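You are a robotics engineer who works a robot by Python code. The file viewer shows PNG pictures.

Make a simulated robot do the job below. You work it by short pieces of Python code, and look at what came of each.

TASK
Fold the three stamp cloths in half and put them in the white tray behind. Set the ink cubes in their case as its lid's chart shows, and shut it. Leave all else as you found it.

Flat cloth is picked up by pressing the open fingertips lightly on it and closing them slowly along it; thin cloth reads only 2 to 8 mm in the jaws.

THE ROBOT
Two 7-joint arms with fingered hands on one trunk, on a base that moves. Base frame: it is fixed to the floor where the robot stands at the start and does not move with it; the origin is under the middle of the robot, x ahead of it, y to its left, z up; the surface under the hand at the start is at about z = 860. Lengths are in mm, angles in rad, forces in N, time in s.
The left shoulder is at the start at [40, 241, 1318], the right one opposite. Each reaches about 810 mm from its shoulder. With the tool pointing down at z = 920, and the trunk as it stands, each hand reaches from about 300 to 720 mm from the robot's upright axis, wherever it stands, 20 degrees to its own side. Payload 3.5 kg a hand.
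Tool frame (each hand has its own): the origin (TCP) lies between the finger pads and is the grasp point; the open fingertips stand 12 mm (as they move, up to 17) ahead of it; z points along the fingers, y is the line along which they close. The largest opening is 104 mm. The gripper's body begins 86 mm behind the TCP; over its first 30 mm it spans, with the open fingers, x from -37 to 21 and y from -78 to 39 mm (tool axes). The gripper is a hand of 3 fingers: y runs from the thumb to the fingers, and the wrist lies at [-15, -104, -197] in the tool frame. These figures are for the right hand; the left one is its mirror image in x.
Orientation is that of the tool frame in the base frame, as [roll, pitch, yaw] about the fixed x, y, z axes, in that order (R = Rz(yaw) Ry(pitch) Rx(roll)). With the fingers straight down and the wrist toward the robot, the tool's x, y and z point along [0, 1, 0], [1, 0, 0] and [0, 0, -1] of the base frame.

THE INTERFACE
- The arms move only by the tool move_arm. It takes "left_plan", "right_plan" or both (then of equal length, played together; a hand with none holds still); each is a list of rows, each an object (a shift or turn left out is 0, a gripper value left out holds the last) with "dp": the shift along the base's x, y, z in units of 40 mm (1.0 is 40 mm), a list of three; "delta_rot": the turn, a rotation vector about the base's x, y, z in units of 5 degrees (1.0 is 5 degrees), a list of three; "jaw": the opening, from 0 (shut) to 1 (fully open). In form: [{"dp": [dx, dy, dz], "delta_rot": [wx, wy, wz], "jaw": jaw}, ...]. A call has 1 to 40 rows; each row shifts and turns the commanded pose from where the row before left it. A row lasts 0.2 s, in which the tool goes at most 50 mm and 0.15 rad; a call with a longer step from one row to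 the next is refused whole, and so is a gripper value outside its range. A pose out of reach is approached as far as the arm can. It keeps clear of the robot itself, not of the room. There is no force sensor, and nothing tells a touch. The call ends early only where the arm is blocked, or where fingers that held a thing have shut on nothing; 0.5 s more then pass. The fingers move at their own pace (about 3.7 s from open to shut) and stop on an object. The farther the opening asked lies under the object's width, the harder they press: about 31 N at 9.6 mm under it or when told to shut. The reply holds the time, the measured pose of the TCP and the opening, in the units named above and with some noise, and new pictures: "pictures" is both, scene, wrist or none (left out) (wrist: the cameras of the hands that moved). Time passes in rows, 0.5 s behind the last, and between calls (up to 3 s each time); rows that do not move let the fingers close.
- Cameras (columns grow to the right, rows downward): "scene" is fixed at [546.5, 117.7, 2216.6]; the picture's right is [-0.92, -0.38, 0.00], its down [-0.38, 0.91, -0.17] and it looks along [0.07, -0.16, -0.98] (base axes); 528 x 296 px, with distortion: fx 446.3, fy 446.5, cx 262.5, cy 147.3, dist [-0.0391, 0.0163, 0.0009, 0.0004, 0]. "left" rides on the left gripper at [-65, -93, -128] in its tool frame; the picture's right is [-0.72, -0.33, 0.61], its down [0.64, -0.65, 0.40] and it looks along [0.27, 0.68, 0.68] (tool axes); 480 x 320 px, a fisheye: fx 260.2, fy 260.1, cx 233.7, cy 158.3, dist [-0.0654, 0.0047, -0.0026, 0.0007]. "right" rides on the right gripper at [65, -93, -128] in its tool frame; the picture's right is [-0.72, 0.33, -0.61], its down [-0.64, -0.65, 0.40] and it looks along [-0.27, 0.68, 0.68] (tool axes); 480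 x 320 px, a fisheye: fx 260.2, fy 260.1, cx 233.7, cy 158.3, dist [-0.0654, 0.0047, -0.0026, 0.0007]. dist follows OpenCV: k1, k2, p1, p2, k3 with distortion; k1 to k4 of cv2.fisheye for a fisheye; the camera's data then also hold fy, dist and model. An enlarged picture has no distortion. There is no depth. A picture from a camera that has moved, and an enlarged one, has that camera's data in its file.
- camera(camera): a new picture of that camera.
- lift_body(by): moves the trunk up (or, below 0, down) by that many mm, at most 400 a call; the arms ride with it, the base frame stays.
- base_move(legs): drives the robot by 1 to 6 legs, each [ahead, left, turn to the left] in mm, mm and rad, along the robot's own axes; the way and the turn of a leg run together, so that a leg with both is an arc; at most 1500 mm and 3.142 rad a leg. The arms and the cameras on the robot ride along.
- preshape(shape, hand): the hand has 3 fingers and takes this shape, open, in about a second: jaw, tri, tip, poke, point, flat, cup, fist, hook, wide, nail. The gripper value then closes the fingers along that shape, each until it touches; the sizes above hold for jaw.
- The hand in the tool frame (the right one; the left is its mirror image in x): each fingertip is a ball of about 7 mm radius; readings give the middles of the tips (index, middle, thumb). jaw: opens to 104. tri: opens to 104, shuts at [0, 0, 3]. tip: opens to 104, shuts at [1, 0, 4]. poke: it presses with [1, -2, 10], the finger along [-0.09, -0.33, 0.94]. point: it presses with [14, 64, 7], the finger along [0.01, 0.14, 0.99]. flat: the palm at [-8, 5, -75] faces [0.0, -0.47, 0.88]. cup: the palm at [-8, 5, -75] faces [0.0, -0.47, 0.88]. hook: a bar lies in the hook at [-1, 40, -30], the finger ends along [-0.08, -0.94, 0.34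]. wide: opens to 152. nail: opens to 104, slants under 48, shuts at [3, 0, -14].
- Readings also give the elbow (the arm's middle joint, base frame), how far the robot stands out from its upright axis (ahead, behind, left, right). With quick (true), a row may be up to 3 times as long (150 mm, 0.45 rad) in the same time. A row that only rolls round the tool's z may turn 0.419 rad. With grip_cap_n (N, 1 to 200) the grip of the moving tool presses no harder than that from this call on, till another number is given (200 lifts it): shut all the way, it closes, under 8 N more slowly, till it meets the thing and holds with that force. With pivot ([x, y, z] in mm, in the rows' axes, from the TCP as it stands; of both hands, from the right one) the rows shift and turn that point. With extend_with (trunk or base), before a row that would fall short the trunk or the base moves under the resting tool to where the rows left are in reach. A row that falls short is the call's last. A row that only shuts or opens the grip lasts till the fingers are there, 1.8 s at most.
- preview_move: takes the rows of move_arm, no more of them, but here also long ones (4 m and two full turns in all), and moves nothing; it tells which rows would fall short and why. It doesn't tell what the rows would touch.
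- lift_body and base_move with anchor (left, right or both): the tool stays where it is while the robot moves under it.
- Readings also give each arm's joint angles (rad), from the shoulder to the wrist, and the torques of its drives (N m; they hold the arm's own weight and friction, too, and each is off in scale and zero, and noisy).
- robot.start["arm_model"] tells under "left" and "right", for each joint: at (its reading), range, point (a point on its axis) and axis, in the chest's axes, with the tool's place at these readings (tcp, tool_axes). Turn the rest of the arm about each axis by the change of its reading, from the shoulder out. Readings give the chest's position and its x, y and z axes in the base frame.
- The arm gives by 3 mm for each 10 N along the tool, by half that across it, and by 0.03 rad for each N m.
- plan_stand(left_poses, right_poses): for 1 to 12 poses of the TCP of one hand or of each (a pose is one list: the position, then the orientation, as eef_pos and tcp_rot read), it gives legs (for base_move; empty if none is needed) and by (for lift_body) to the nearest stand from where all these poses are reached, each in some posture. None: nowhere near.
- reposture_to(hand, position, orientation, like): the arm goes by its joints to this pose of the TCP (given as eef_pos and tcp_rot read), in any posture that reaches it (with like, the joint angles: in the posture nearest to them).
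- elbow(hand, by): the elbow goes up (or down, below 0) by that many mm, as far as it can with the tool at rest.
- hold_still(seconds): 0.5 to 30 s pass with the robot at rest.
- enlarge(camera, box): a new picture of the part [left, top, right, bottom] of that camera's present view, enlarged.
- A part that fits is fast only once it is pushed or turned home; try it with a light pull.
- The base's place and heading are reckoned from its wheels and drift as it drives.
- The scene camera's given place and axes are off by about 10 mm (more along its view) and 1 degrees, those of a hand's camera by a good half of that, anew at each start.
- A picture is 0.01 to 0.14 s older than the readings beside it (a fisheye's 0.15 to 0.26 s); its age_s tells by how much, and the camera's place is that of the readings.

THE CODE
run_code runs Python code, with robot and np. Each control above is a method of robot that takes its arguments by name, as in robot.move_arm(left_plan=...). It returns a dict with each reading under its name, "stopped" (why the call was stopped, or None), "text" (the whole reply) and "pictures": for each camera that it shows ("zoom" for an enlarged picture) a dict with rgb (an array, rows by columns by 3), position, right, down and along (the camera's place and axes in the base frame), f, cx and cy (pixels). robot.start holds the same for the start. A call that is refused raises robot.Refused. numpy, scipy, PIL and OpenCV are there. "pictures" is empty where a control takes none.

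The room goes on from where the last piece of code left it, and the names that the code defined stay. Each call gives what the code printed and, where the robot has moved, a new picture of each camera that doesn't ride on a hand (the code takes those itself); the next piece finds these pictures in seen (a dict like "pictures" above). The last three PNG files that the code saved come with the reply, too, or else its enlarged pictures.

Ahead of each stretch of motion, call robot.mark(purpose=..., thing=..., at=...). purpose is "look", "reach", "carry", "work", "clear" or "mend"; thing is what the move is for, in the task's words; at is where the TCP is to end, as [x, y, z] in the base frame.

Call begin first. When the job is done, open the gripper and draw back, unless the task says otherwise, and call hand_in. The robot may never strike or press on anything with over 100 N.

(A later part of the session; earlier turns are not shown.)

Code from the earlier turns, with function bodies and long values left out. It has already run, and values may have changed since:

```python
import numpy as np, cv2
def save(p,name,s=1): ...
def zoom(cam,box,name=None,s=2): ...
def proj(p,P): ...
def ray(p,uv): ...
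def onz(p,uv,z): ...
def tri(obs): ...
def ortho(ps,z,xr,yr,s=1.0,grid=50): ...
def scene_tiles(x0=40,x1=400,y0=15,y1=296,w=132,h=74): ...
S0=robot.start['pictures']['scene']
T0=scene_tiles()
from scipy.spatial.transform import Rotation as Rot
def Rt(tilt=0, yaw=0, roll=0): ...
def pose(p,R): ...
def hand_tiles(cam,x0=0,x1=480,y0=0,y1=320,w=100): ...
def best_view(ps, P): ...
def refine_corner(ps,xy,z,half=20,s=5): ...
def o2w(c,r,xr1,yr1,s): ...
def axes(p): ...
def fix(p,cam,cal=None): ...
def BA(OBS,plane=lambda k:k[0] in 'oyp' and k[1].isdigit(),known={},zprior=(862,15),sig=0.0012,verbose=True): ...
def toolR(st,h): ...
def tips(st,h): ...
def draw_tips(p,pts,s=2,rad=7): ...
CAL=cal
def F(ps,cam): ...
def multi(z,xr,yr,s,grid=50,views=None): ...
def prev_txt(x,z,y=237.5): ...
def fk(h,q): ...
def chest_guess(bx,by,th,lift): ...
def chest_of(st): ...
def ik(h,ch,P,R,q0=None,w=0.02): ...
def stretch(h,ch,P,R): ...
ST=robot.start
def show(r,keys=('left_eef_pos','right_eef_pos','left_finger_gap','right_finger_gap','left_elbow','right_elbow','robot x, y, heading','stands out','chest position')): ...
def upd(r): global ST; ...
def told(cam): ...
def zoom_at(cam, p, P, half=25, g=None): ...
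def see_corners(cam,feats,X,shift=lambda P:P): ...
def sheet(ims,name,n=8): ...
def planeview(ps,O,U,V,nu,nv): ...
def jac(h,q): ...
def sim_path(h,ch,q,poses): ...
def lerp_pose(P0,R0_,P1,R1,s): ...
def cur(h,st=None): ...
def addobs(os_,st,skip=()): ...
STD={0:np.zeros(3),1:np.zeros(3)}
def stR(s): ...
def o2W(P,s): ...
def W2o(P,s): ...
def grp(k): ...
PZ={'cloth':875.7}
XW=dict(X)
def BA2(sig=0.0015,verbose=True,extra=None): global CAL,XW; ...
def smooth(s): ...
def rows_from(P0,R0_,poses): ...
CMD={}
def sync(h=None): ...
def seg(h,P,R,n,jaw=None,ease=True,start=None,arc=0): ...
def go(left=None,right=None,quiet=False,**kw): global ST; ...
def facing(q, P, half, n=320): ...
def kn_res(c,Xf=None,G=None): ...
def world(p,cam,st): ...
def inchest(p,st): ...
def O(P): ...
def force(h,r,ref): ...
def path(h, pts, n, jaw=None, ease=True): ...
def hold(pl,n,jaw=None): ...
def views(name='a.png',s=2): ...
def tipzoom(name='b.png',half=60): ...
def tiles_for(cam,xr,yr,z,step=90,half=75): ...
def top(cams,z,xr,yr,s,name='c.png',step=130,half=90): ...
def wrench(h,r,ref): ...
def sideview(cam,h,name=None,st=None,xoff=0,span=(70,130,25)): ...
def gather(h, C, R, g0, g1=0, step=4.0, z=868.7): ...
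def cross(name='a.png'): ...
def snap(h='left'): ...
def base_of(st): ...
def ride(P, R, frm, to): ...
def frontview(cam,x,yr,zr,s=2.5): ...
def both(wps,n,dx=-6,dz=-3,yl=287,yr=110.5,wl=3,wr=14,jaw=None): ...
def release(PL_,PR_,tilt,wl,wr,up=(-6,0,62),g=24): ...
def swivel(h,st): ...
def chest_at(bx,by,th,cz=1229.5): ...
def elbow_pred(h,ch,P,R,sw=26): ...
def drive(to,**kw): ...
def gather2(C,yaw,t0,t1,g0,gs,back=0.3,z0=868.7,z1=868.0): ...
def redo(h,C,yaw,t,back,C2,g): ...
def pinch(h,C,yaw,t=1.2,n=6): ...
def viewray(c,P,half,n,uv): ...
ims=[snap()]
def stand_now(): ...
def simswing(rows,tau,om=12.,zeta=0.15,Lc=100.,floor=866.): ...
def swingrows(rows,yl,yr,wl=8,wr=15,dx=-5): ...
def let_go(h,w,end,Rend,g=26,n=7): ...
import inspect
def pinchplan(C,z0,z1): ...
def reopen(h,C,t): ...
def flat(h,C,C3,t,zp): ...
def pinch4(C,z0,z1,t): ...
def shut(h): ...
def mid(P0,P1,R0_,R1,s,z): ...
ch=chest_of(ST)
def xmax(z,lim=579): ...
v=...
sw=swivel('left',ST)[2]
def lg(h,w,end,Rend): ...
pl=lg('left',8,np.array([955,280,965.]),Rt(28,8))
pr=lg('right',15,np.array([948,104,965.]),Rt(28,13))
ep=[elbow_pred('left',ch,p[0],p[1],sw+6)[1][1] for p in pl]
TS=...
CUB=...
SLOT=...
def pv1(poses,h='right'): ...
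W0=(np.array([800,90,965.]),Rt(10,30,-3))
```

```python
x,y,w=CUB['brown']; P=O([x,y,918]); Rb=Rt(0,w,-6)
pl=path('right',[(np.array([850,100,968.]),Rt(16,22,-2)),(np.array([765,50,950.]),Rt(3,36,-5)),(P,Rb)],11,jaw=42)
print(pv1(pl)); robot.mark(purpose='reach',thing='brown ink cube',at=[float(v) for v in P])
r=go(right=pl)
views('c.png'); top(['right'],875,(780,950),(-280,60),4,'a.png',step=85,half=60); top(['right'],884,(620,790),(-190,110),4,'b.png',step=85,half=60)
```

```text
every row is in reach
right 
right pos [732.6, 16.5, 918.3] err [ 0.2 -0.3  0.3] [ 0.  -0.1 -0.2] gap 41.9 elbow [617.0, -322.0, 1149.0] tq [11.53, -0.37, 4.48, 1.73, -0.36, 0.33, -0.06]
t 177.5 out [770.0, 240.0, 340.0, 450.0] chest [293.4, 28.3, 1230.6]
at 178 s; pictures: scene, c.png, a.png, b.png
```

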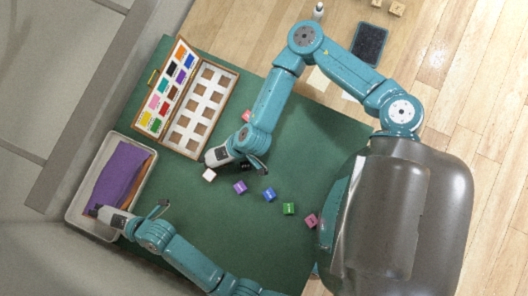

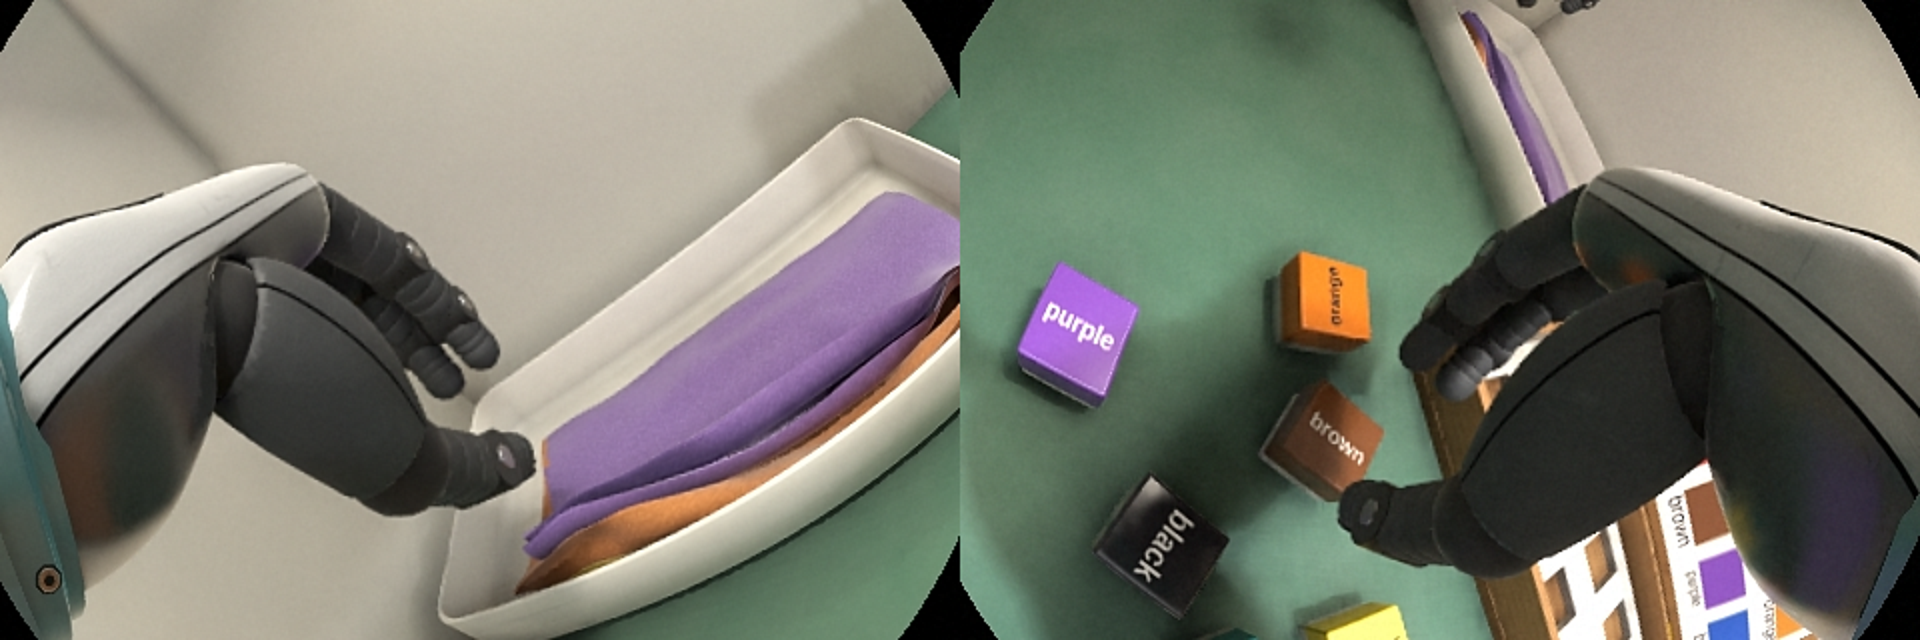

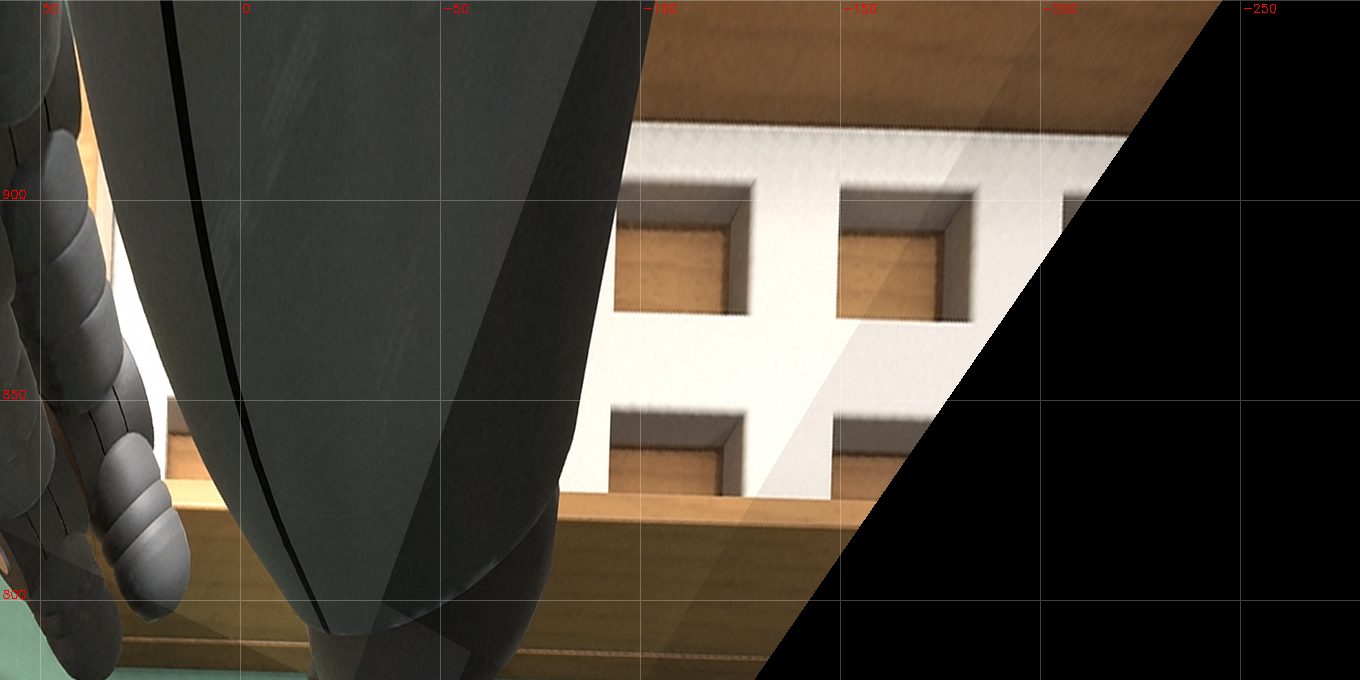

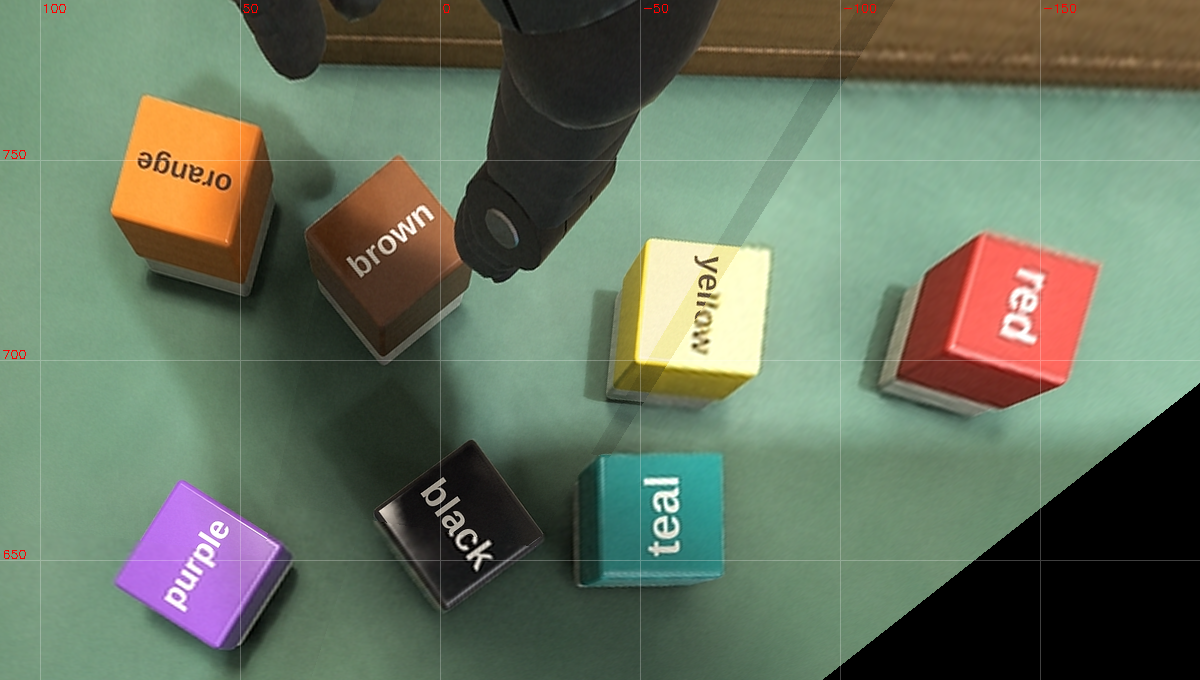

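```python
from scipy.ndimage import map_coordinates, gaussian_filter
from scipy.optimize import least_squares
def sq(c,R,w,z):
    return np.array([c+R@np.array([a*w/2,b*w/2,z]) for a,b in ((1,1),(-1,1),(-1,-1),(1,-1))])
DIM=dict(w=31.2,wb=29.5,hl=15.,h=23.)
def cube_segs(c,R,cam,D,vis=None,toponly=False):
    # c: centre of the top face
    T=sq(c,R,D['w'],0); L=sq(c,R,D['w'],-D['hl']); B=sq(c,R,D['wb'],-D['h'])
    if vis is None:
        vis=[((T[i]+T[(i+1)%4])/2-c)@(cam-(T[i]+T[(i+1)%4])/2)/np.linalg.norm(cam-c)/(D['w']/2) for i in range(4)]
    S=[];W=[]
    for i in range(4):
        j=(i+1)%4
        S.append((T[i],T[j])); W.append(1.0 if vis[i]<0 else 0.4)
        if toponly: continue
        if vis[i]>0.15:
            S.append((L[i],L[j])); W.append(0.8); S.append((B[i],B[j])); W.append(0.6)
        if (vis[i]>0)!=(vis[i-1]>0) and max(vis[i],vis[i-1])>0.15: S.append((T[i],L[i])); W.append(0.8)
    return S,W,vis
def prep(p):
    if 'lab' not in p:
        p['lab']=gaussian_filter(np.sqrt(p['rgb'].astype(np.float32))*16,(1.0,1.0,0))
    return p['lab']
def edge_find(p,S,W,rng,n=10,m0=0.15):
    im=prep(p); H,Wd=im.shape[:2]; out=[]
    for k,(A,B) in enumerate(S):
        ts=np.linspace(m0,1-m0,n); P=A[None]*(1-ts[:,None])+B[None]*ts[:,None]; uv=proj(p,P); t=proj(p,P+(B-A)*0.01)-uv; t/=np.linalg.norm(t,axis=1)[:,None]; nr=np.c_[-t[:,1],t[:,0]]
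        px=p['f']/np.linalg.norm(P.mean(0)-p['position']); rr=max(rng*px,2.); s=np.arange(-rr,rr+0.01,0.25)
        for i in range(n):
            if not(rr+3<uv[i,0]<Wd-rr-3 and rr+3<uv[i,1]<H-rr-3): continue
            pr=0
            for o in (-2,0,2):
                q=uv[i]+o*t[i]+s[:,None]*nr[i]; pr=pr+np.stack([map_coordinates(im[...,c],[q[:,1],q[:,0]],order=1) for c in range(3)],1)/3
            g=np.linalg.norm(gaussian_filter(np.gradient(pr,axis=0),(2,0),mode='nearest'),axis=1)*4; gw=g*np.exp(-0.5*(s/(rr*1.0))**2); j=np.argmax(gw)
            while 0<j<len(s)-1 and max(g[j-1],g[j+1])>g[j]: j+= 1 if g[j+1]>g[j-1] else -1
            if j in (0,len(s)-1) or g[j]<1.5: continue
            out.append((k,ts[i],*(uv[i]+s[j]*nr[i]),*nr[i],W[k]*min(1,g[j]/5)/px))
    return np.array(out).reshape(-1,7)
def edge_res(p,S,E):
    if len(E)==0: return np.zeros(0)
    A=np.array([s[0] for s in S])[E[:,0].astype(int)]; B=np.array([s[1] for s in S])[E[:,0].astype(int)]; P=A*(1-E[:,1:2])+B*E[:,1:2]
    return ((proj(p,P)-E[:,2:4])*E[:,4:6]).sum(1)*E[:,6]
def overlay(p,S,E=None,pad=30,size=420,gam=0.75):
    uv=np.vstack([proj(p,np.array(s)) for s in S]); c=(uv.min(0)+uv.max(0))/2; hw=(uv.max(0)-uv.min(0)).max()/2*1.35; k=size/(2*hw)
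    M=np.array([[k,0,size/2-k*c[0]],[0,k,size/2-k*c[1]]]); im=cv2.warpAffine(p['rgb'],M,(size,size),flags=cv2.INTER_CUBIC); im=(255*(im/255.)**gam).astype(np.uint8)
    for s in S:
        for t in np.linspace(0,1,14):
            q=(proj(p,s[0]*(1-t)+s[1]*t)-c)*k+size/2; cv2.circle(im,(int(round(q[0]*16)),int(round(q[1]*16))),14,(255,255,0) if t in(0,1) else (0,255,255),-1,cv2.LINE_AA,4)
    return im
def Rz(d): return Rot.from_euler('z',d,degrees=True).as_matrix()
pR=told('right'); pS=told('scene')
init={'orange':(747.5,63.5),'brown':(730.5,12),'yellow':(714,-66),'red':(712.5,-146.5),'teal':(661.5,-55.5),'purple':(650,58.5),'black':(659.5,-5)}
ZR={n:fix(zoom_at('right',pR,O([*init[n],878]),32),'right') for n in init}
def best_tile(P):
    return max(TS[1:],key=lambda t:-np.linalg.norm((proj(t,np.array(P,float))-[t['cx'],t['cy']])/np.array(t['rgb'].shape[1::-1])*0+(proj(t,np.array(P,float))/np.array(t['rgb'].shape[1::-1])-0.5),ord=np.inf))
ZS={n:best_tile([*CUB[n][:2],882]) for n in CUB}
names=list(init)
def unpack(v):
    D=dict(w=v[0],wb=v[1],hl=v[2],h=v[3]); return D,v[4],v[5:8],{n:v[8+3*i:11+3*i] for i,n in enumerate(names)}
def segs_for(v,n,view,vis=None):
    D,zt,st,C=unpack(v); c=np.array([C[n][0],C[n][1],zt]); R=Rz(C[n][2])
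    if view=='s': return cube_segs(c,R,ZS[n]['position'],D,vis,True)
    return cube_segs(W2o(c,st),stR(st).T@R,ZR[n]['position'],D,vis)
v=np.r_[31.2,29.5,15,23,881.5,STD[5],np.ravel([CUB[n] for n in names])]
for rng in (2.0,1.3,0.9,0.7):
    ob=[]
    for n in names:
        for view,p in (('s',ZS[n]),('r',ZR[n])):
            S,W,vis=segs_for(v,n,view); ob.append((n,view,p,vis,edge_find(p,S,W,rng*(1.3 if view=='s' else 1))))
    f=lambda v:np.concatenate([edge_res(p,segs_for(v,n,view,vis)[0],E) for n,view,p,vis,E in ob])
    s=least_squares(f,v,loss='cauchy',f_scale=0.2,x_scale=np.r_[np.ones(7),0.002,np.ones(len(v)-8)]); v=s.x; print(rng,np.round(v[:8],4),np.median(abs(s.fun)).round(3))
print({n:np.round(c,1) for n,c in unpack(v)[3].items()}); VJ=v.copy()
ims=[overlay(ZR[n],segs_for(v,n,'r')[0]) for n in names]+[overlay(ZS['red'],segs_for(v,'red','s')[0])]
save(np.vstack([np.hstack(ims[:4]),np.hstack(ims[4:])]),'a.png')
```

```text
Traceback (most recent call last):
  File "code106", line 53, in <module>
    ZR={n:fix(zoom_at('right',pR,O([*init[n],878]),32),'right') for n in init}
          ~~~^^^^^^^^^^^^^^^^^^^^^^^^^^^^^^^^^^^^^^^^^^^^^^^^^^
  File "code8", line 8, in fix
    c=(cal or CAL)[cam]; A=axes(p); q=dict(p)
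                           ~~~~^^^
  File "code8", line 6, in axes
    def axes(p): return np.stack([p['right'],p['down'],p['along']],1)
                                  ~^^^^^^^^^
TypeError: 'NoneType' object is not subscriptable
at 178 s; pictures: 1542_zoom.png, 1543_zoom.png
```

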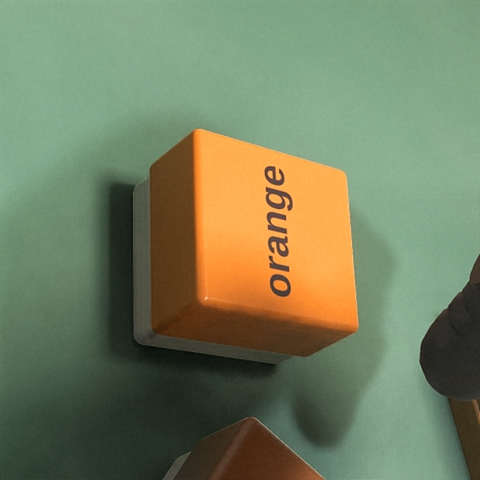

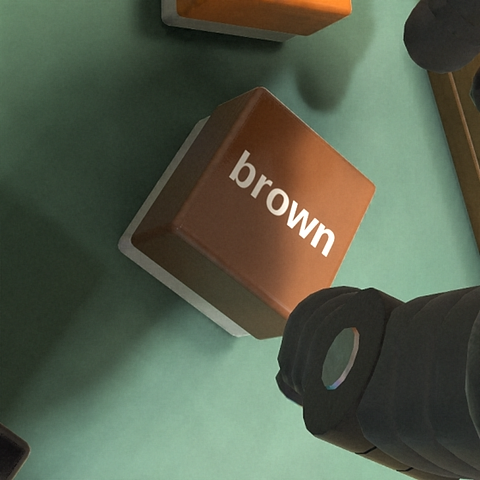

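```python
def zoom_near(cam,p,P,half=30):
    q=fix(p,cam); P=np.asarray(P,float); d=P-q['position']; uv=proj(q,P); h,w=p['rgb'].shape[:2]
    hw=max(half*p['f']/np.linalg.norm(d)*1.2,24); out=max(0,-uv[0]+hw,uv[0]-w+hw,-uv[1]+hw,uv[1]-h+hw); hw=min(hw+out*0.9,h/2)
    u_=np.clip(uv[0],hw,w-hw); v_=np.clip(uv[1],hw,h-hw)
    return fix(robot.enlarge(camera=cam,box=[int(u_-hw),int(v_-hw),int(u_+hw),int(v_+hw)])['pictures']['zoom'],cam)
ZR={n:zoom_near('right',pR,O([*init[n],878]),32) for n in init}
def best_tile(P):
    return min(TS[1:],key=lambda t:np.abs(proj(t,np.array(P,float))/np.array(t['rgb'].shape[1::-1])-0.5).max())
ZS={n:best_tile([*CUB[n][:2],882]) for n in CUB}
names=list(init)
def unpack(v):
    D=dict(w=v[0],wb=v[1],hl=v[2],h=v[3]); return D,v[4],v[5:8],{n:v[8+3*i:11+3*i] for i,n in enumerate(names)}
def segs_for(v,n,view,vis=None):
    D,zt,st,C=unpack(v); c=np.array([C[n][0],C[n][1],zt]); R=Rz(C[n][2])
    if view=='s': return cube_segs(c,R,ZS[n]['position'],D,vis,True)
    return cube_segs(W2o(c,st),stR(st).T@R,ZR[n]['position'],D,vis)
v=np.r_[31.2,29.5,15,23,881.5,STD[5],np.ravel([CUB[n] for n in names])]
for rng in (2.0,1.3,0.9,0.7):
    ob=[]
    for n in names:
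        for view,p in (('s',ZS[n]),('r',ZR[n])):
            S,W,vis=segs_for(v,n,view); ob.append((n,view,p,vis,edge_find(p,S,W,rng*(1.3 if view=='s' else 1))))
    f=lambda v:np.concatenate([edge_res(p,segs_for(v,n,view,vis)[0],E) for n,view,p,vis,E in ob])
    s=least_squares(f,v,loss='cauchy',f_scale=0.2,x_scale=np.r_[np.ones(7),0.002,np.ones(len(v)-8)]); v=s.x; print(rng,np.round(v[:8],4),np.median(abs(s.fun)).round(3))
print({n:np.round(c,1) for n,c in unpack(v)[3].items()}); VJ=v.copy()
ims=[overlay(ZR[n],segs_for(v,n,'r')[0]) for n in names]+[overlay(ZS['red'],segs_for(v,'red','s')[0])]
save(np.vstack([np.hstack(ims[:4]),np.hstack(ims[4:])]),'a.png')
```

```text
2.0 [ 3.115980e+01  2.972790e+01  1.572740e+01  2.314770e+01  8.820243e+02
 -1.032200e+00 -5.006300e+00 -1.180000e-02] 0.108
1.3 [ 3.11022e+01  2.98222e+01  1.57178e+01  2.29862e+01  8.82217e+02
 -8.29700e-01 -5.08680e+00 -1.16000e-02] 0.084
0.9 [ 3.108920e+01  2.964690e+01  1.580510e+01  2.326280e+01  8.821861e+02
 -8.603000e-01 -5.007300e+00 -1.190000e-02] 0.072
0.7 [ 3.106800e+01  2.958470e+01  1.580290e+01  2.332090e+01  8.822843e+02
 -7.989000e-01 -5.001600e+00 -1.170000e-02] 0.08
{'orange': array([750. ,  63. ,  74.2]), 'brown': array([731.6,  11.4,  39.1]), 'yellow': array([714.5, -67.7,  83.8]), 'red': array([ 713.1, -149.2,   73. ]), 'teal': array([661.3, -56.4,  89.9]), 'purple': array([650. ,  60.7,  57.2]), 'black': array([658.8,  -5.2,  35.8])}
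at 178 s; pictures: a.png
```

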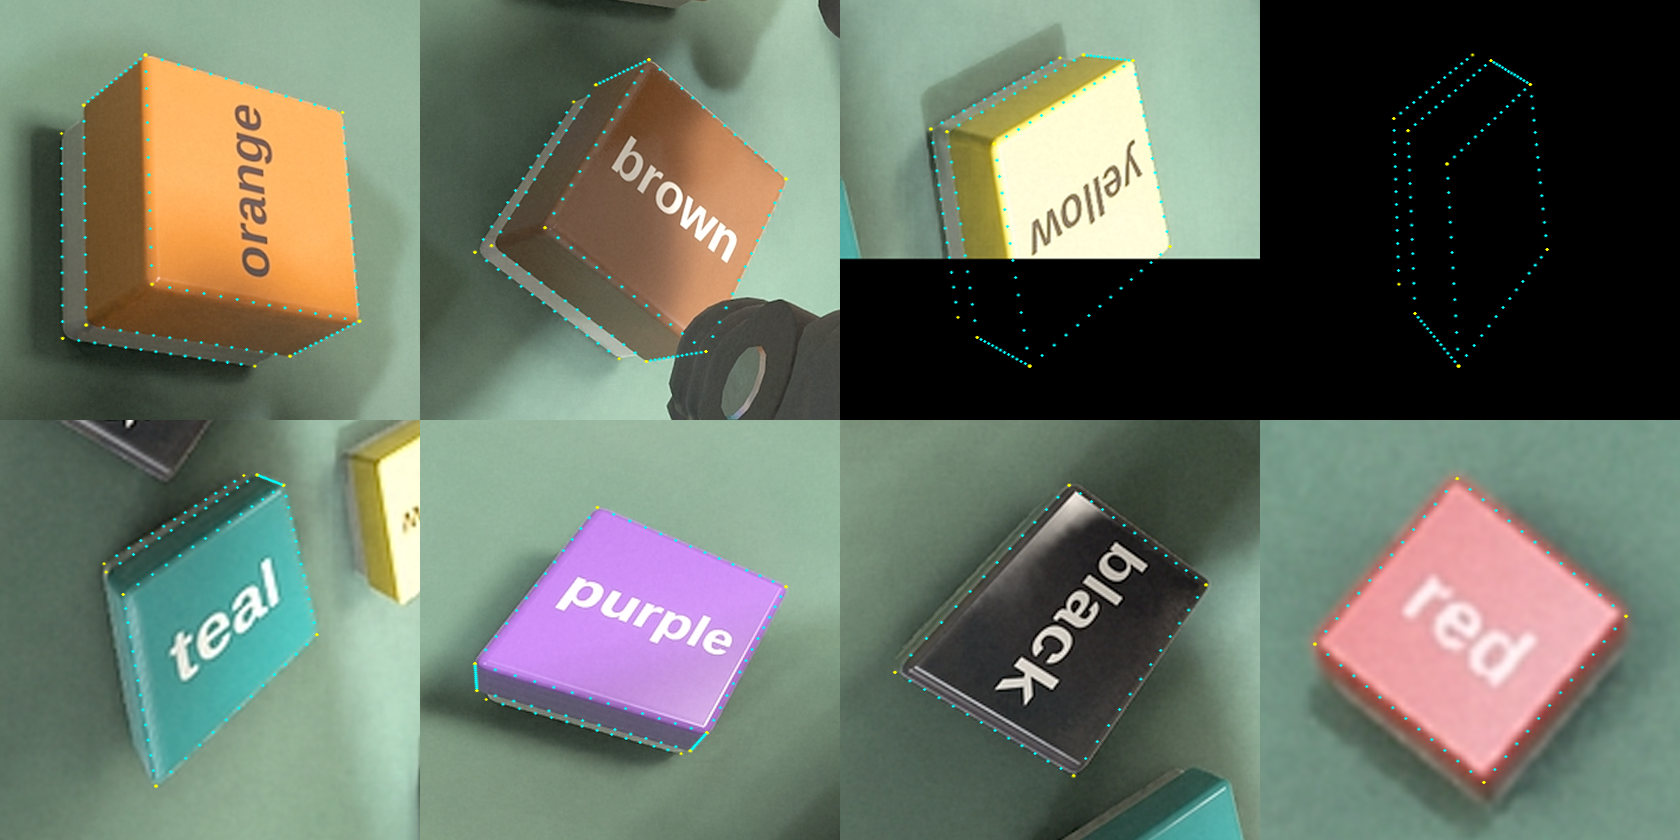

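```python
STD[6]=VJ[5:8].copy(); SID=6
DIM=unpack(VJ)[0]; ZT=VJ[4]
for n,c in unpack(VJ)[3].items(): CUB[n]=tuple(c)
def hole_c(G,row,col):
    return np.array([G[0],G[1],G[6]])+Rz(G[2])@np.array([(row-0.5)*G[3],(2-col)*G[4],0])
def hole_segs(G,which,st=None):
    S=[]
    for row,col in which:
        T=sq(hole_c(G,row,col),Rz(G[2]),G[5],0)
        if st is not None: T=np.array([W2o(t,st) for t in T])
        S+=[(T[i],T[(i+1)%4]) for i in range(4)]
    return S
def white_ok(p,S,E,off=2.0):
    # keep edge points that have the bright insert on their outer side and something darker inside
    if len(E)==0: return E
    keep=[]; g=p['rgb'].astype(float).min(2); H,W_=g.shape
    for e in E:
        k=int(e[0]); c=np.mean([S[k-k%4+i][0] for i in range(4)],0); A,B=S[k]; P=A*(1-e[1])+B*e[1]; o=(A+B)/2-c; o/=np.linalg.norm(o)
        a=proj(p,P+o*off); b=proj(p,P-o*off)
        va=g[int(np.clip(a[1],0,H-1)),int(np.clip(a[0],0,W_-1))]; vb=g[int(np.clip(b[1],0,H-1)),int(np.clip(b[0],0,W_-1))]
        keep.append(va>105 and va>vb*1.25)
    return E[np.array(keep)]
ALLH=[(r_,c) for r_ in (0,1) for c in range(5)]
G=np.array([860.5,-112.8,-2.25,57.7,56,34.1,875.])
HS={h:best_tile(hole_c(G,*h)) for h in ALLH}
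HR={h:zoom_near('right',pR,O(hole_c(G,*h)),32) for h in ((1,2),(1,3),(0,2),(0,3))}
for rng in (2.5,1.5,1.0):
    ob=[]
    for h in ALLH:
        S=hole_segs(G,[h]); ob.append((h,HS[h],None,white_ok(HS[h],S,edge_find(HS[h],S,[1]*4,rng))))
    for h,p in HR.items():
        S=hole_segs(G,[h],STD[6]); ob.append((h,p,STD[6],white_ok(p,S,edge_find(p,S,[1]*4,rng))))
    s=least_squares(lambda G:np.concatenate([edge_res(p,hole_segs(G,[h],st),E) for h,p,st,E in ob]),G,loss='cauchy',f_scale=0.2); G=s.x; print(G.round(2),np.median(abs(s.fun)).round(3),[len(o[3]) for o in ob])
save(np.hstack([overlay(HR[h],hole_segs(G,[h],STD[6])) for h in ((1,2),(1,3),(0,2))]+[overlay(HS[(0,2)],hole_segs(G,[(0,2)]))]),'a.png')
```

```text
[ 860.7  -113.32   -2.28   58.11   56.08   33.89  873.29] 0.041 [40, 40, 40, 40, 39, 40, 40, 40, 35, 40, 32, 39, 24, 14]
[ 860.7  -113.31   -2.28   58.11   56.08   33.89  873.32] 0.006 [40, 40, 40, 40, 40, 40, 40, 40, 36, 40, 34, 40, 24, 15]
[ 860.71 -113.31   -2.28   58.11   56.07   33.89  873.3 ] 0.003 [40, 40, 40, 40, 40, 40, 40, 40, 36, 40, 34, 40, 23, 15]
at 178 s; pictures: a.png
```

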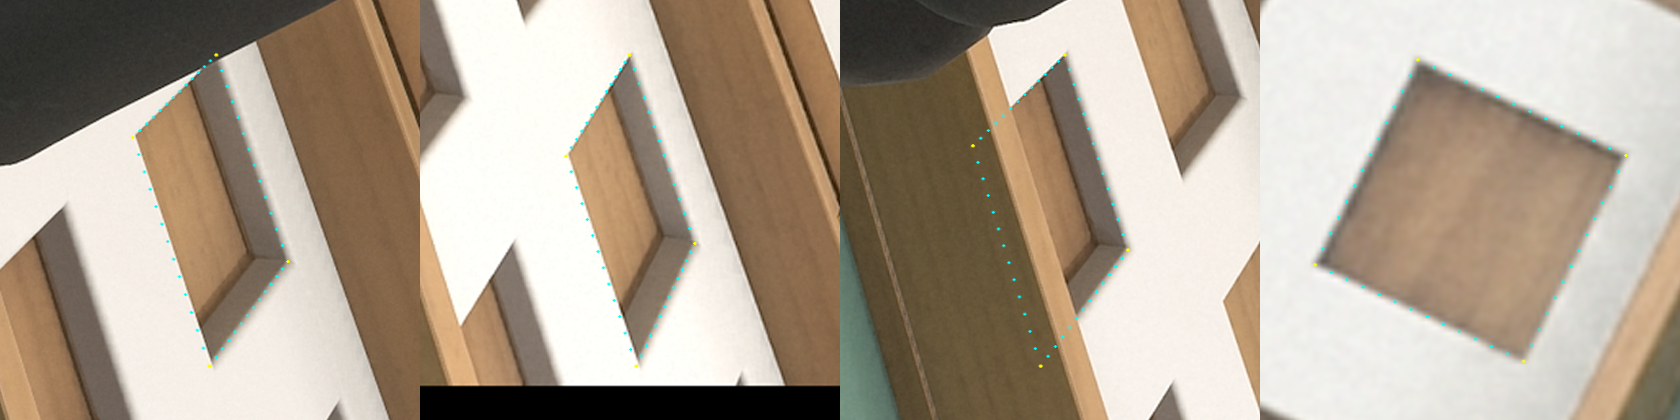

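```python
LEAN=-6
def ow(w): return w-np.degrees(STD[SID][2])
def grasp_pose(n,depth=7.,w=None,lean=None,tilt=0):
    x,y,w0=CUB[n]; w=w0 if w is None else w; R=Rt(tilt,ow(w),LEAN if lean is None else lean)
    c=O([x,y,ZT+0.4-depth]); return c-R@np.array([-2.5,-0.3,3.7]),R
def hole_pose(n,cin,Rin,zb):
    # TCP pose that puts the held cube (top centre cin, axes Rin in the tool frame) upright over its hole, bottom at zb
    c=O(hole_c(G,*SLOT[n])); c[2]=zb+DIM['h']; Rc=Rz(ow(G[2]+90)); R=Rc@Rin.T; return c-R@cin,R
P,R=grasp_pose('brown'); print(P)
robot.mark(purpose='reach',thing='brown ink cube',at=[float(v) for v in P])
pl=seg('right',P,R,5); pl+=[(P,R,None),(P,R,22),(P,R,22),(P,R,22)]
r=go(right=pl,grip_cap_n=8); print(r['right_fingertips'])
def inhand(c0,R0_,n_it=(2.5,1.5,0.9),free=True,name=None):
    p=told('right'); P,R=cur('right'); z=zoom_near('right',p,P+R@c0-[0,0,8],32)
    def pose_(v): return P+R@(c0+v[:3]),R@Rot.from_rotvec(v[3:]).as_matrix()@R0_
    v=np.zeros(6); sig=np.array([3,3,1.0,0.06,0.06,0.1])
    for rng in n_it:
        S,W,vis=cube_segs(*pose_(v),z['position'],DIM); E=edge_find(z,S,W,rng)
        s=least_squares(lambda v:np.r_[edge_res(z,cube_segs(*pose_(v),z['position'],DIM,vis)[0],E),v/sig*0.25],v,loss='cauchy',f_scale=0.2,x_scale=sig); v=s.x
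    c,Rc=pose_(v); im=overlay(z,cube_segs(c,Rc,z['position'],DIM)[0],size=560)
    print('in hand: shift',v[:3].round(1),'turn',np.degrees(v[3:]).round(1),'inliers',int((abs(s.fun[:-6])<0.25).sum()),'of',len(E),'top',c.round(1),'tilt',np.degrees(Rc[:2,2]).round(1))
    return c0+v[:3],Rot.from_rotvec(v[3:]).as_matrix()@R0_,im,p
def nominal(n,P,R,w=None):
    x,y,w0=CUB[n]; w=w0 if w is None else w; return R.T@(O([x,y,ZT])-P),R.T@Rz(ow(w))
cin,Rin=nominal('brown',*cur('right'))
cin,Rin,im,p=inhand(cin,Rin); save(im,'a.png'); save(p,'b.png',2)
```

```text
[730.59764591  20.35161499 879.10270087]
right pos [730.7, 20.5, 880.2] err [0.1 0.1 1.1] [ 0.1 -0.   0.1] gap 22.4 elbow [613.0, -316.0, 1128.0] tq [11.86, 0.27, 4.59, 2.13, -0.35, 0.28, -0.04]
t 180.4 out [770.0, 240.0, 340.0, 450.0] chest [293.5, 28.3, 1230.6]
[[4.6, 17.4, 4.3], [-10.9, 18.6, 4.5], [-0.3, -19.4, 3.1]]
in hand: shift [0.3 0.1 0.3] turn [-4.2  0.4 -0.6] inliers 36 of 44 top [732.1  18.2 881.9] tilt [-2.9 -3. ]
at 180 s; pictures: scene, a.png, b.png
```

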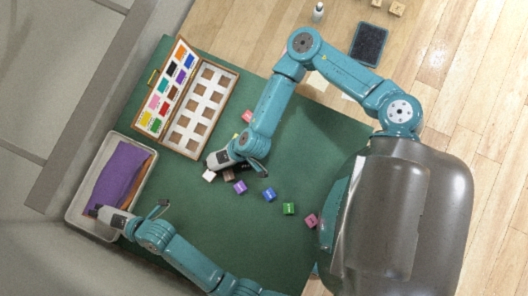

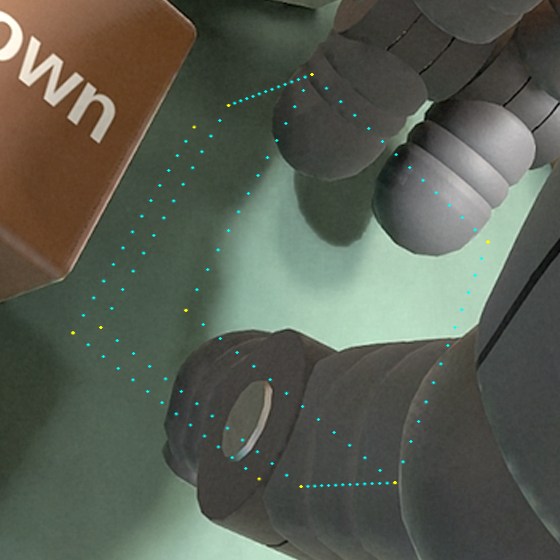

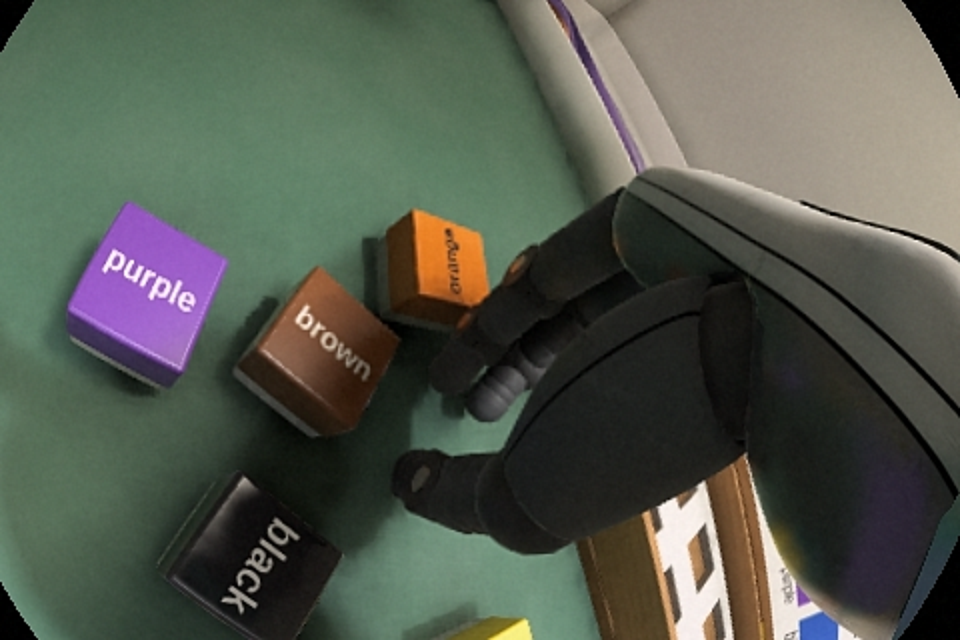

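```python
top(['right','scene'],882.3,(620,790),(-60,110),4,'a.png',step=85,half=60)
print(r['text'])
P,R=cur('right'); p=told('right'); z=zoom_near('right',p,P,45); im=z['rgb'].copy(); im=(255*(im/255.)**0.6).astype(np.uint8)
for t in r['right_fingertips']:
    q=proj(z,P+R@np.array(t)); rad=7*z['f']/np.linalg.norm(P-z['position']); cv2.circle(im,(int(q[0]),int(q[1])),int(rad),(255,255,0),1)
save(im,'b.png',2)
```

```text
t: 180.4
left_eef_pos: [955.1, 280.1, 965.5]
left_tcp_rot: [2.653, -0.003, 1.71]
left_finger_gap: 26.0
left_shape: jaw
left_fingertips: [[-5.6, 19.5, 4.9], [10.6, 20.0, 3.9], [0.0, -21.5, 2.9]]
left_joint angles: [0.909, 0.154, -0.527, 1.201, -0.047, -0.834, 0.572]
left_joint torques: [14.42, -0.6, 2.84, 4.23, -0.36, 0.52, -0.01]
left_elbow: [503.0, 335.0, 1037.0]
right_eef_pos: [730.7, 20.5, 880.2]
right_tcp_rot: [3.14, 0.103, 2.267]
right_finger_gap: 22.4
right_shape: jaw
right_fingertips: [[4.6, 17.4, 4.3], [-10.9, 18.6, 4.5], [-0.3, -19.4, 3.1]]
right_joint angles: [1.297, 0.6, -1.641, 1.955, 0.569, -1.108, 0.995]
right_joint torques: [11.86, 0.27, 4.59, 2.13, -0.35, 0.28, -0.04]
right_elbow: [613.0, -316.0, 1128.0]
right joints allow a turn about the tool's z of: [2.269, -3.491]
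trunk travel left (down, up): [-324.0, 430.0]
robot x, y, heading: [250.6, 23.5, 0.151]
stands out: [770.0, 240.0, 340.0, 450.0]
chest position: [293.5, 28.3, 1230.6]
chest axes: [[0.9833, 0.1461, -0.1085], [-0.147, 0.9891, 0.0], [0.1073, 0.0159, 0.9941]]
at 180 s; pictures: a.png, b.png
```

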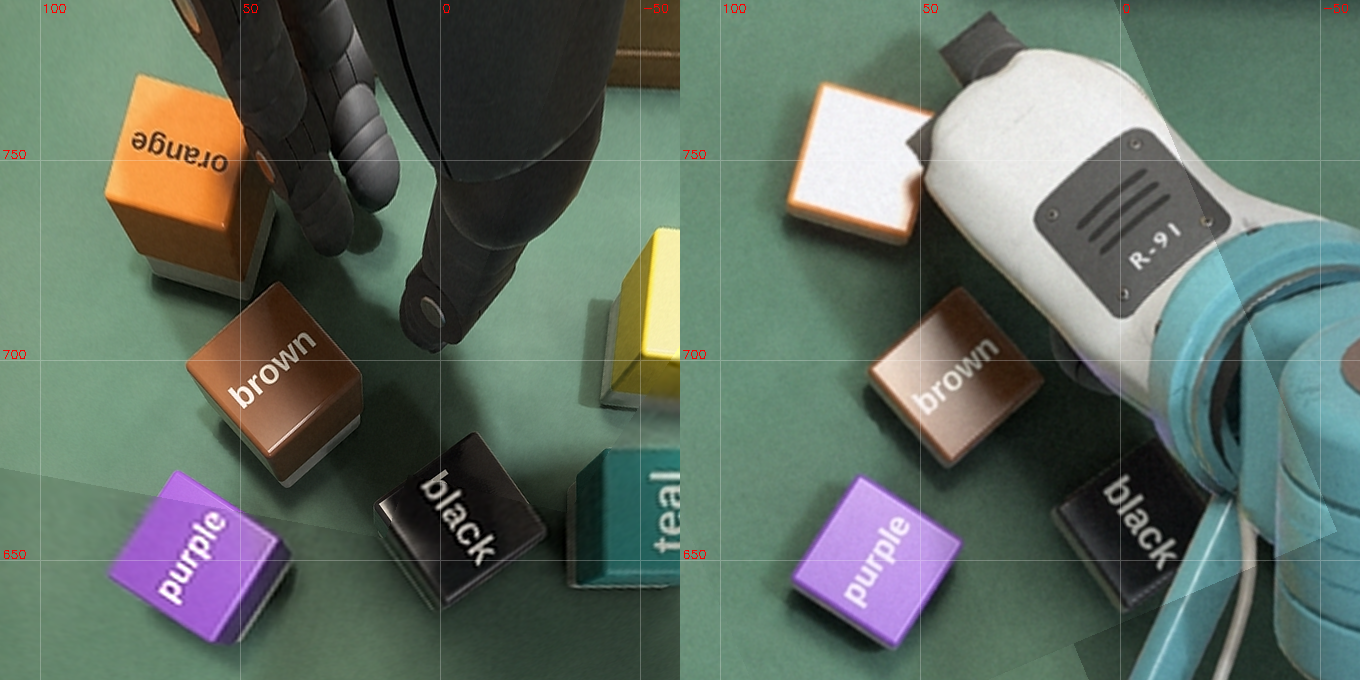

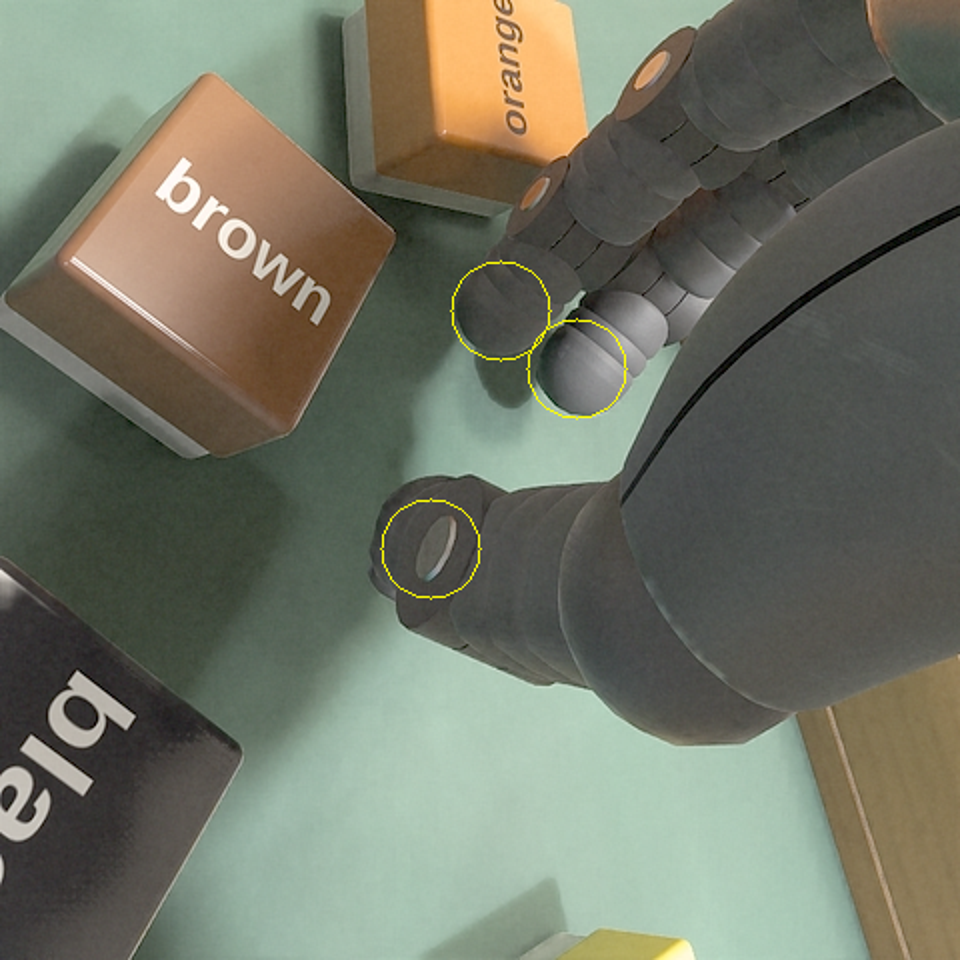

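```python
def look_cube(n,p=None,guess=None,rngs=(2.5,1.5,0.9),show=True):
    p=p or told('right'); x,y,w=guess or CUB[n]; z=zoom_near('right',p,O([x,y,ZT-6]),32); v=np.array([x,y,w],float); st=STD[SID]
    def ps(v): return W2o([v[0],v[1],ZT],st),stR(st).T@Rz(v[2])
    for rng in rngs:
        S,W,vis=cube_segs(*ps(v),z['position'],DIM); E=edge_find(z,S,W,rng)
        s=least_squares(lambda v:edge_res(z,cube_segs(*ps(v),z['position'],DIM,vis)[0],E),v,loss='cauchy',f_scale=0.2); v=s.x
    print(n,'at',v.round(1),'moved',(v-np.array([x,y,w])).round(1),'inliers',int((abs(s.fun)<0.25).sum()),'of',len(E))
    return tuple(v),overlay(z,cube_segs(*ps(v),z['position'],DIM)[0],size=560)
CUB['brown'],im=look_cube('brown',guess=(696.5,41.3,42)); 
P,R=grasp_pose('red'); P0,R0_=CMD['right']
pl=path('right',[(P0+[0,-2,30],R0_),((P0+P)/2+[0,0,48],Rt(0,57,-6)),(P+[0,3,32],R),(P,R)],13,jaw=43)
print([q[0].round().tolist() for q in pl]); print(pv1(pl))
robot.mark(purpose='reach',thing='red ink cube',at=[float(v) for v in P])
r=go(right=pl); print(r['right_fingertips'])
c,im2=look_cube('red'); save(np.hstack([im,im2]),'a.png'); save(told('right'),'b.png',2)
```

```text
brown at [698.1  41.5  41.8] moved [ 1.6  0.2 -0.2] inliers 50 of 65
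[[731.0, 20.0, 885.0], [731.0, 19.0, 902.0], [730.0, 16.0, 913.0], [729.0, 3.0, 919.0], [726.0, -20.0, 924.0], [723.0, -48.0, 927.0], [720.0, -73.0, 927.0], [717.0, -100.0, 924.0], [714.0, -123.0, 920.0], [713.0, -137.0, 914.0], [713.0, -140.0, 903.0], [713.0, -142.0, 886.0], [713.0, -142.0, 879.0]]
every row is in reach
right 
right pos [713.0, -142.0, 880.3] err [ 0.1 -0.3  1.2] [-0.1  0.  -0.2] gap 42.6 elbow [526.0, -449.0, 1187.0] tq [8.36, 1.18, 4.44, 2.11, 0.0, 0.72, -0.04]
t 183.5 out [770.0, 240.0, 340.0, 580.0] chest [293.4, 28.3, 1230.7]
[[5.4, 27.9, 4.2], [-11.3, 28.3, 3.8], [0.0, -28.2, 3.7]]
red at [ 715.2 -147.6   74.3] moved [2.1 1.6 1.2] inliers 62 of 89
at 183 s; pictures: scene, a.png, b.png
```

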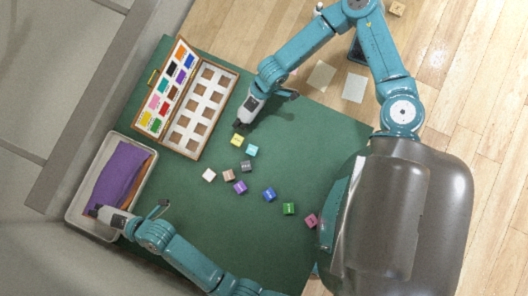

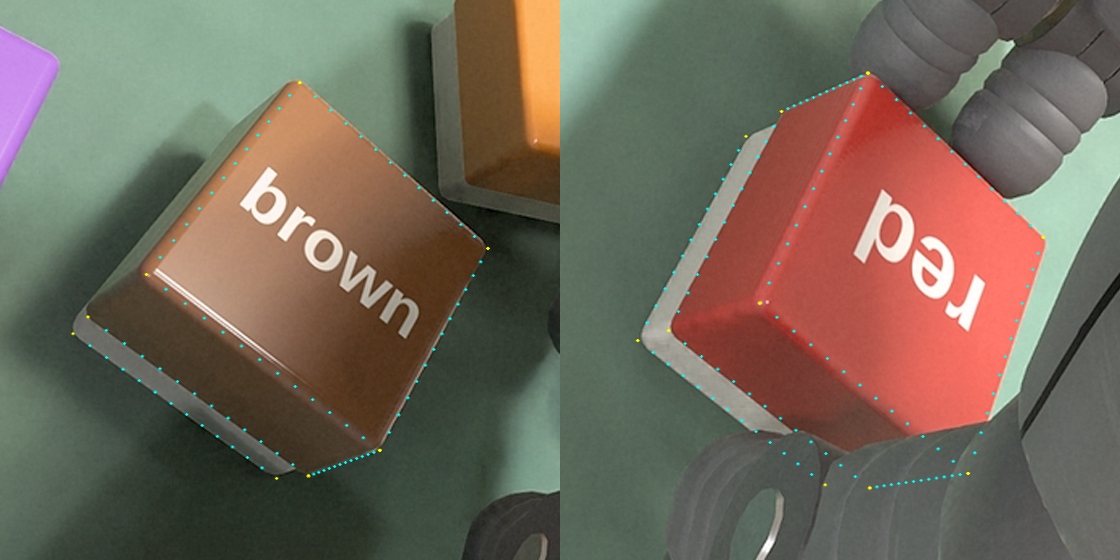

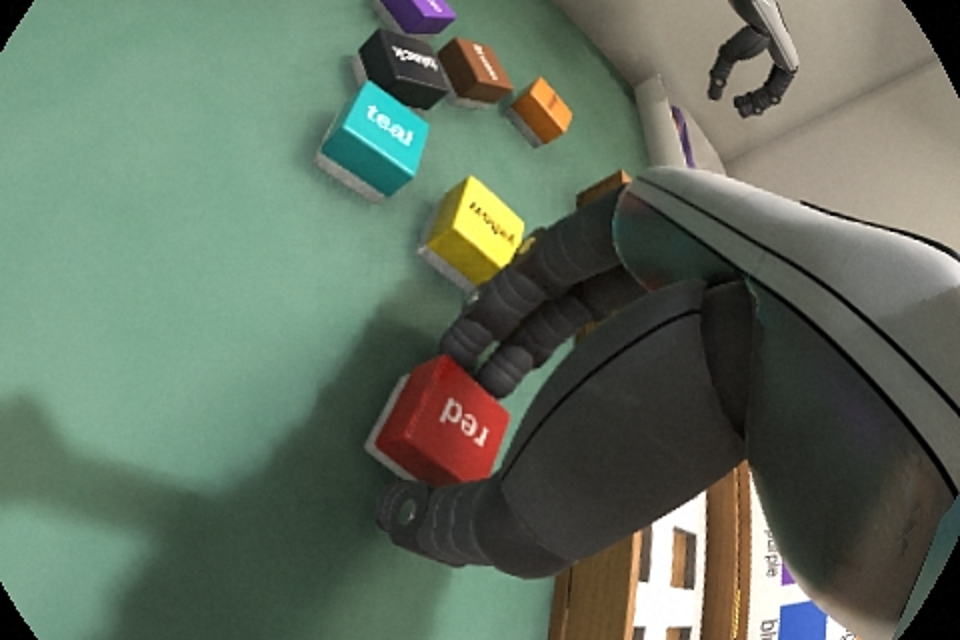

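```python
pR2=told('right')
def free_fit(n,p,guess=None,z=None):
    x,y,w=guess or CUB[n]; z=z or zoom_near('right',p,O([x,y,ZT-6]),32); v=np.array([x,y,w,ZT],float); st=STD[SID]
    def ps(v): return W2o([v[0],v[1],v[3]],st),stR(st).T@Rz(v[2])
    for rng in (2.5,1.5,0.9,0.7):
        S,W,vis=cube_segs(*ps(v),z['position'],DIM); E=edge_find(z,S,W,rng)
        s=least_squares(lambda v:edge_res(z,cube_segs(*ps(v),z['position'],DIM,vis)[0],E),v,loss='cauchy',f_scale=0.2); v=s.x
    print(n,'free',v.round(1),'moved',(v-np.array([x,y,w,ZT])).round(1),'inliers',int((abs(s.fun)<0.25).sum()),'of',len(E),'dist',round(np.linalg.norm(ps(v)[0]-z['position'])))
    return z,v
ZR2={}
for n in ('red','yellow','teal','orange'):
    ZR2[n],_=free_fit(n,pR2); look_cube(n,pR2)
for n in ('brown','orange','purple','black'):
    free_fit(n,None,guess=(731.6,11.4,39.1) if n=='brown' else None,z=ZR[n])
P,R=cur('right'); print('told cam in tool',R.T@(pR2['position']-P),'fixed',R.T@(fix(pR2,'right')['position']-P))
```

```text
red free [ 714.2 -148.4   73.7  883.8] moved [1.1 0.8 0.7 1.5] inliers 75 of 79 dist 153
red at [ 715.2 -147.6   74.2] moved [2.1 1.6 1.2] inliers 61 of 87
yellow free [715.6 -66.6  84.  883.7] moved [1.1 1.1 0.1 1.4] inliers 83 of 86 dist 199
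yellow at [716.5 -65.   84.2] moved [2.  2.7 0.4] inliers 80 of 89
teal free [662.4 -55.6  90.6 883.8] moved [1.1 0.8 0.7 1.5] inliers 70 of 70 dist 189
teal at [663.2 -53.8  90.7] moved [1.9 2.6 0.8] inliers 53 of 61
orange free [748.9  60.2  74.5 886.1] moved [-1.  -2.8  0.4  3.8] inliers 60 of 70 dist 312
orange at [753.8  68.6  74.2] moved [3.8 5.6 0. ] inliers 41 of 54
brown free [731.6  11.4  39.1 882.4] moved [-0.   0.  -0.   0.1] inliers 93 of 95 dist 181
orange free [750.   63.   74.2 882.3] moved [-0. -0. -0.  0.] inliers 90 of 91 dist 199
purple free [650.   60.3  56.8 883.6] moved [-0.  -0.4 -0.3  1.3] inliers 65 of 80 dist 156
black free [658.6  -5.   35.7 883.6] moved [-0.2  0.2 -0.   1.4] inliers 35 of 39 dist 151
told cam in tool [  64.43126607  -91.81087865 -129.92314849] fixed [  55.50605886  -80.0262866  -118.29688828]
at 183 s; pictures: 1585_zoom.png, 1586_zoom.png, 1587_zoom.png
```

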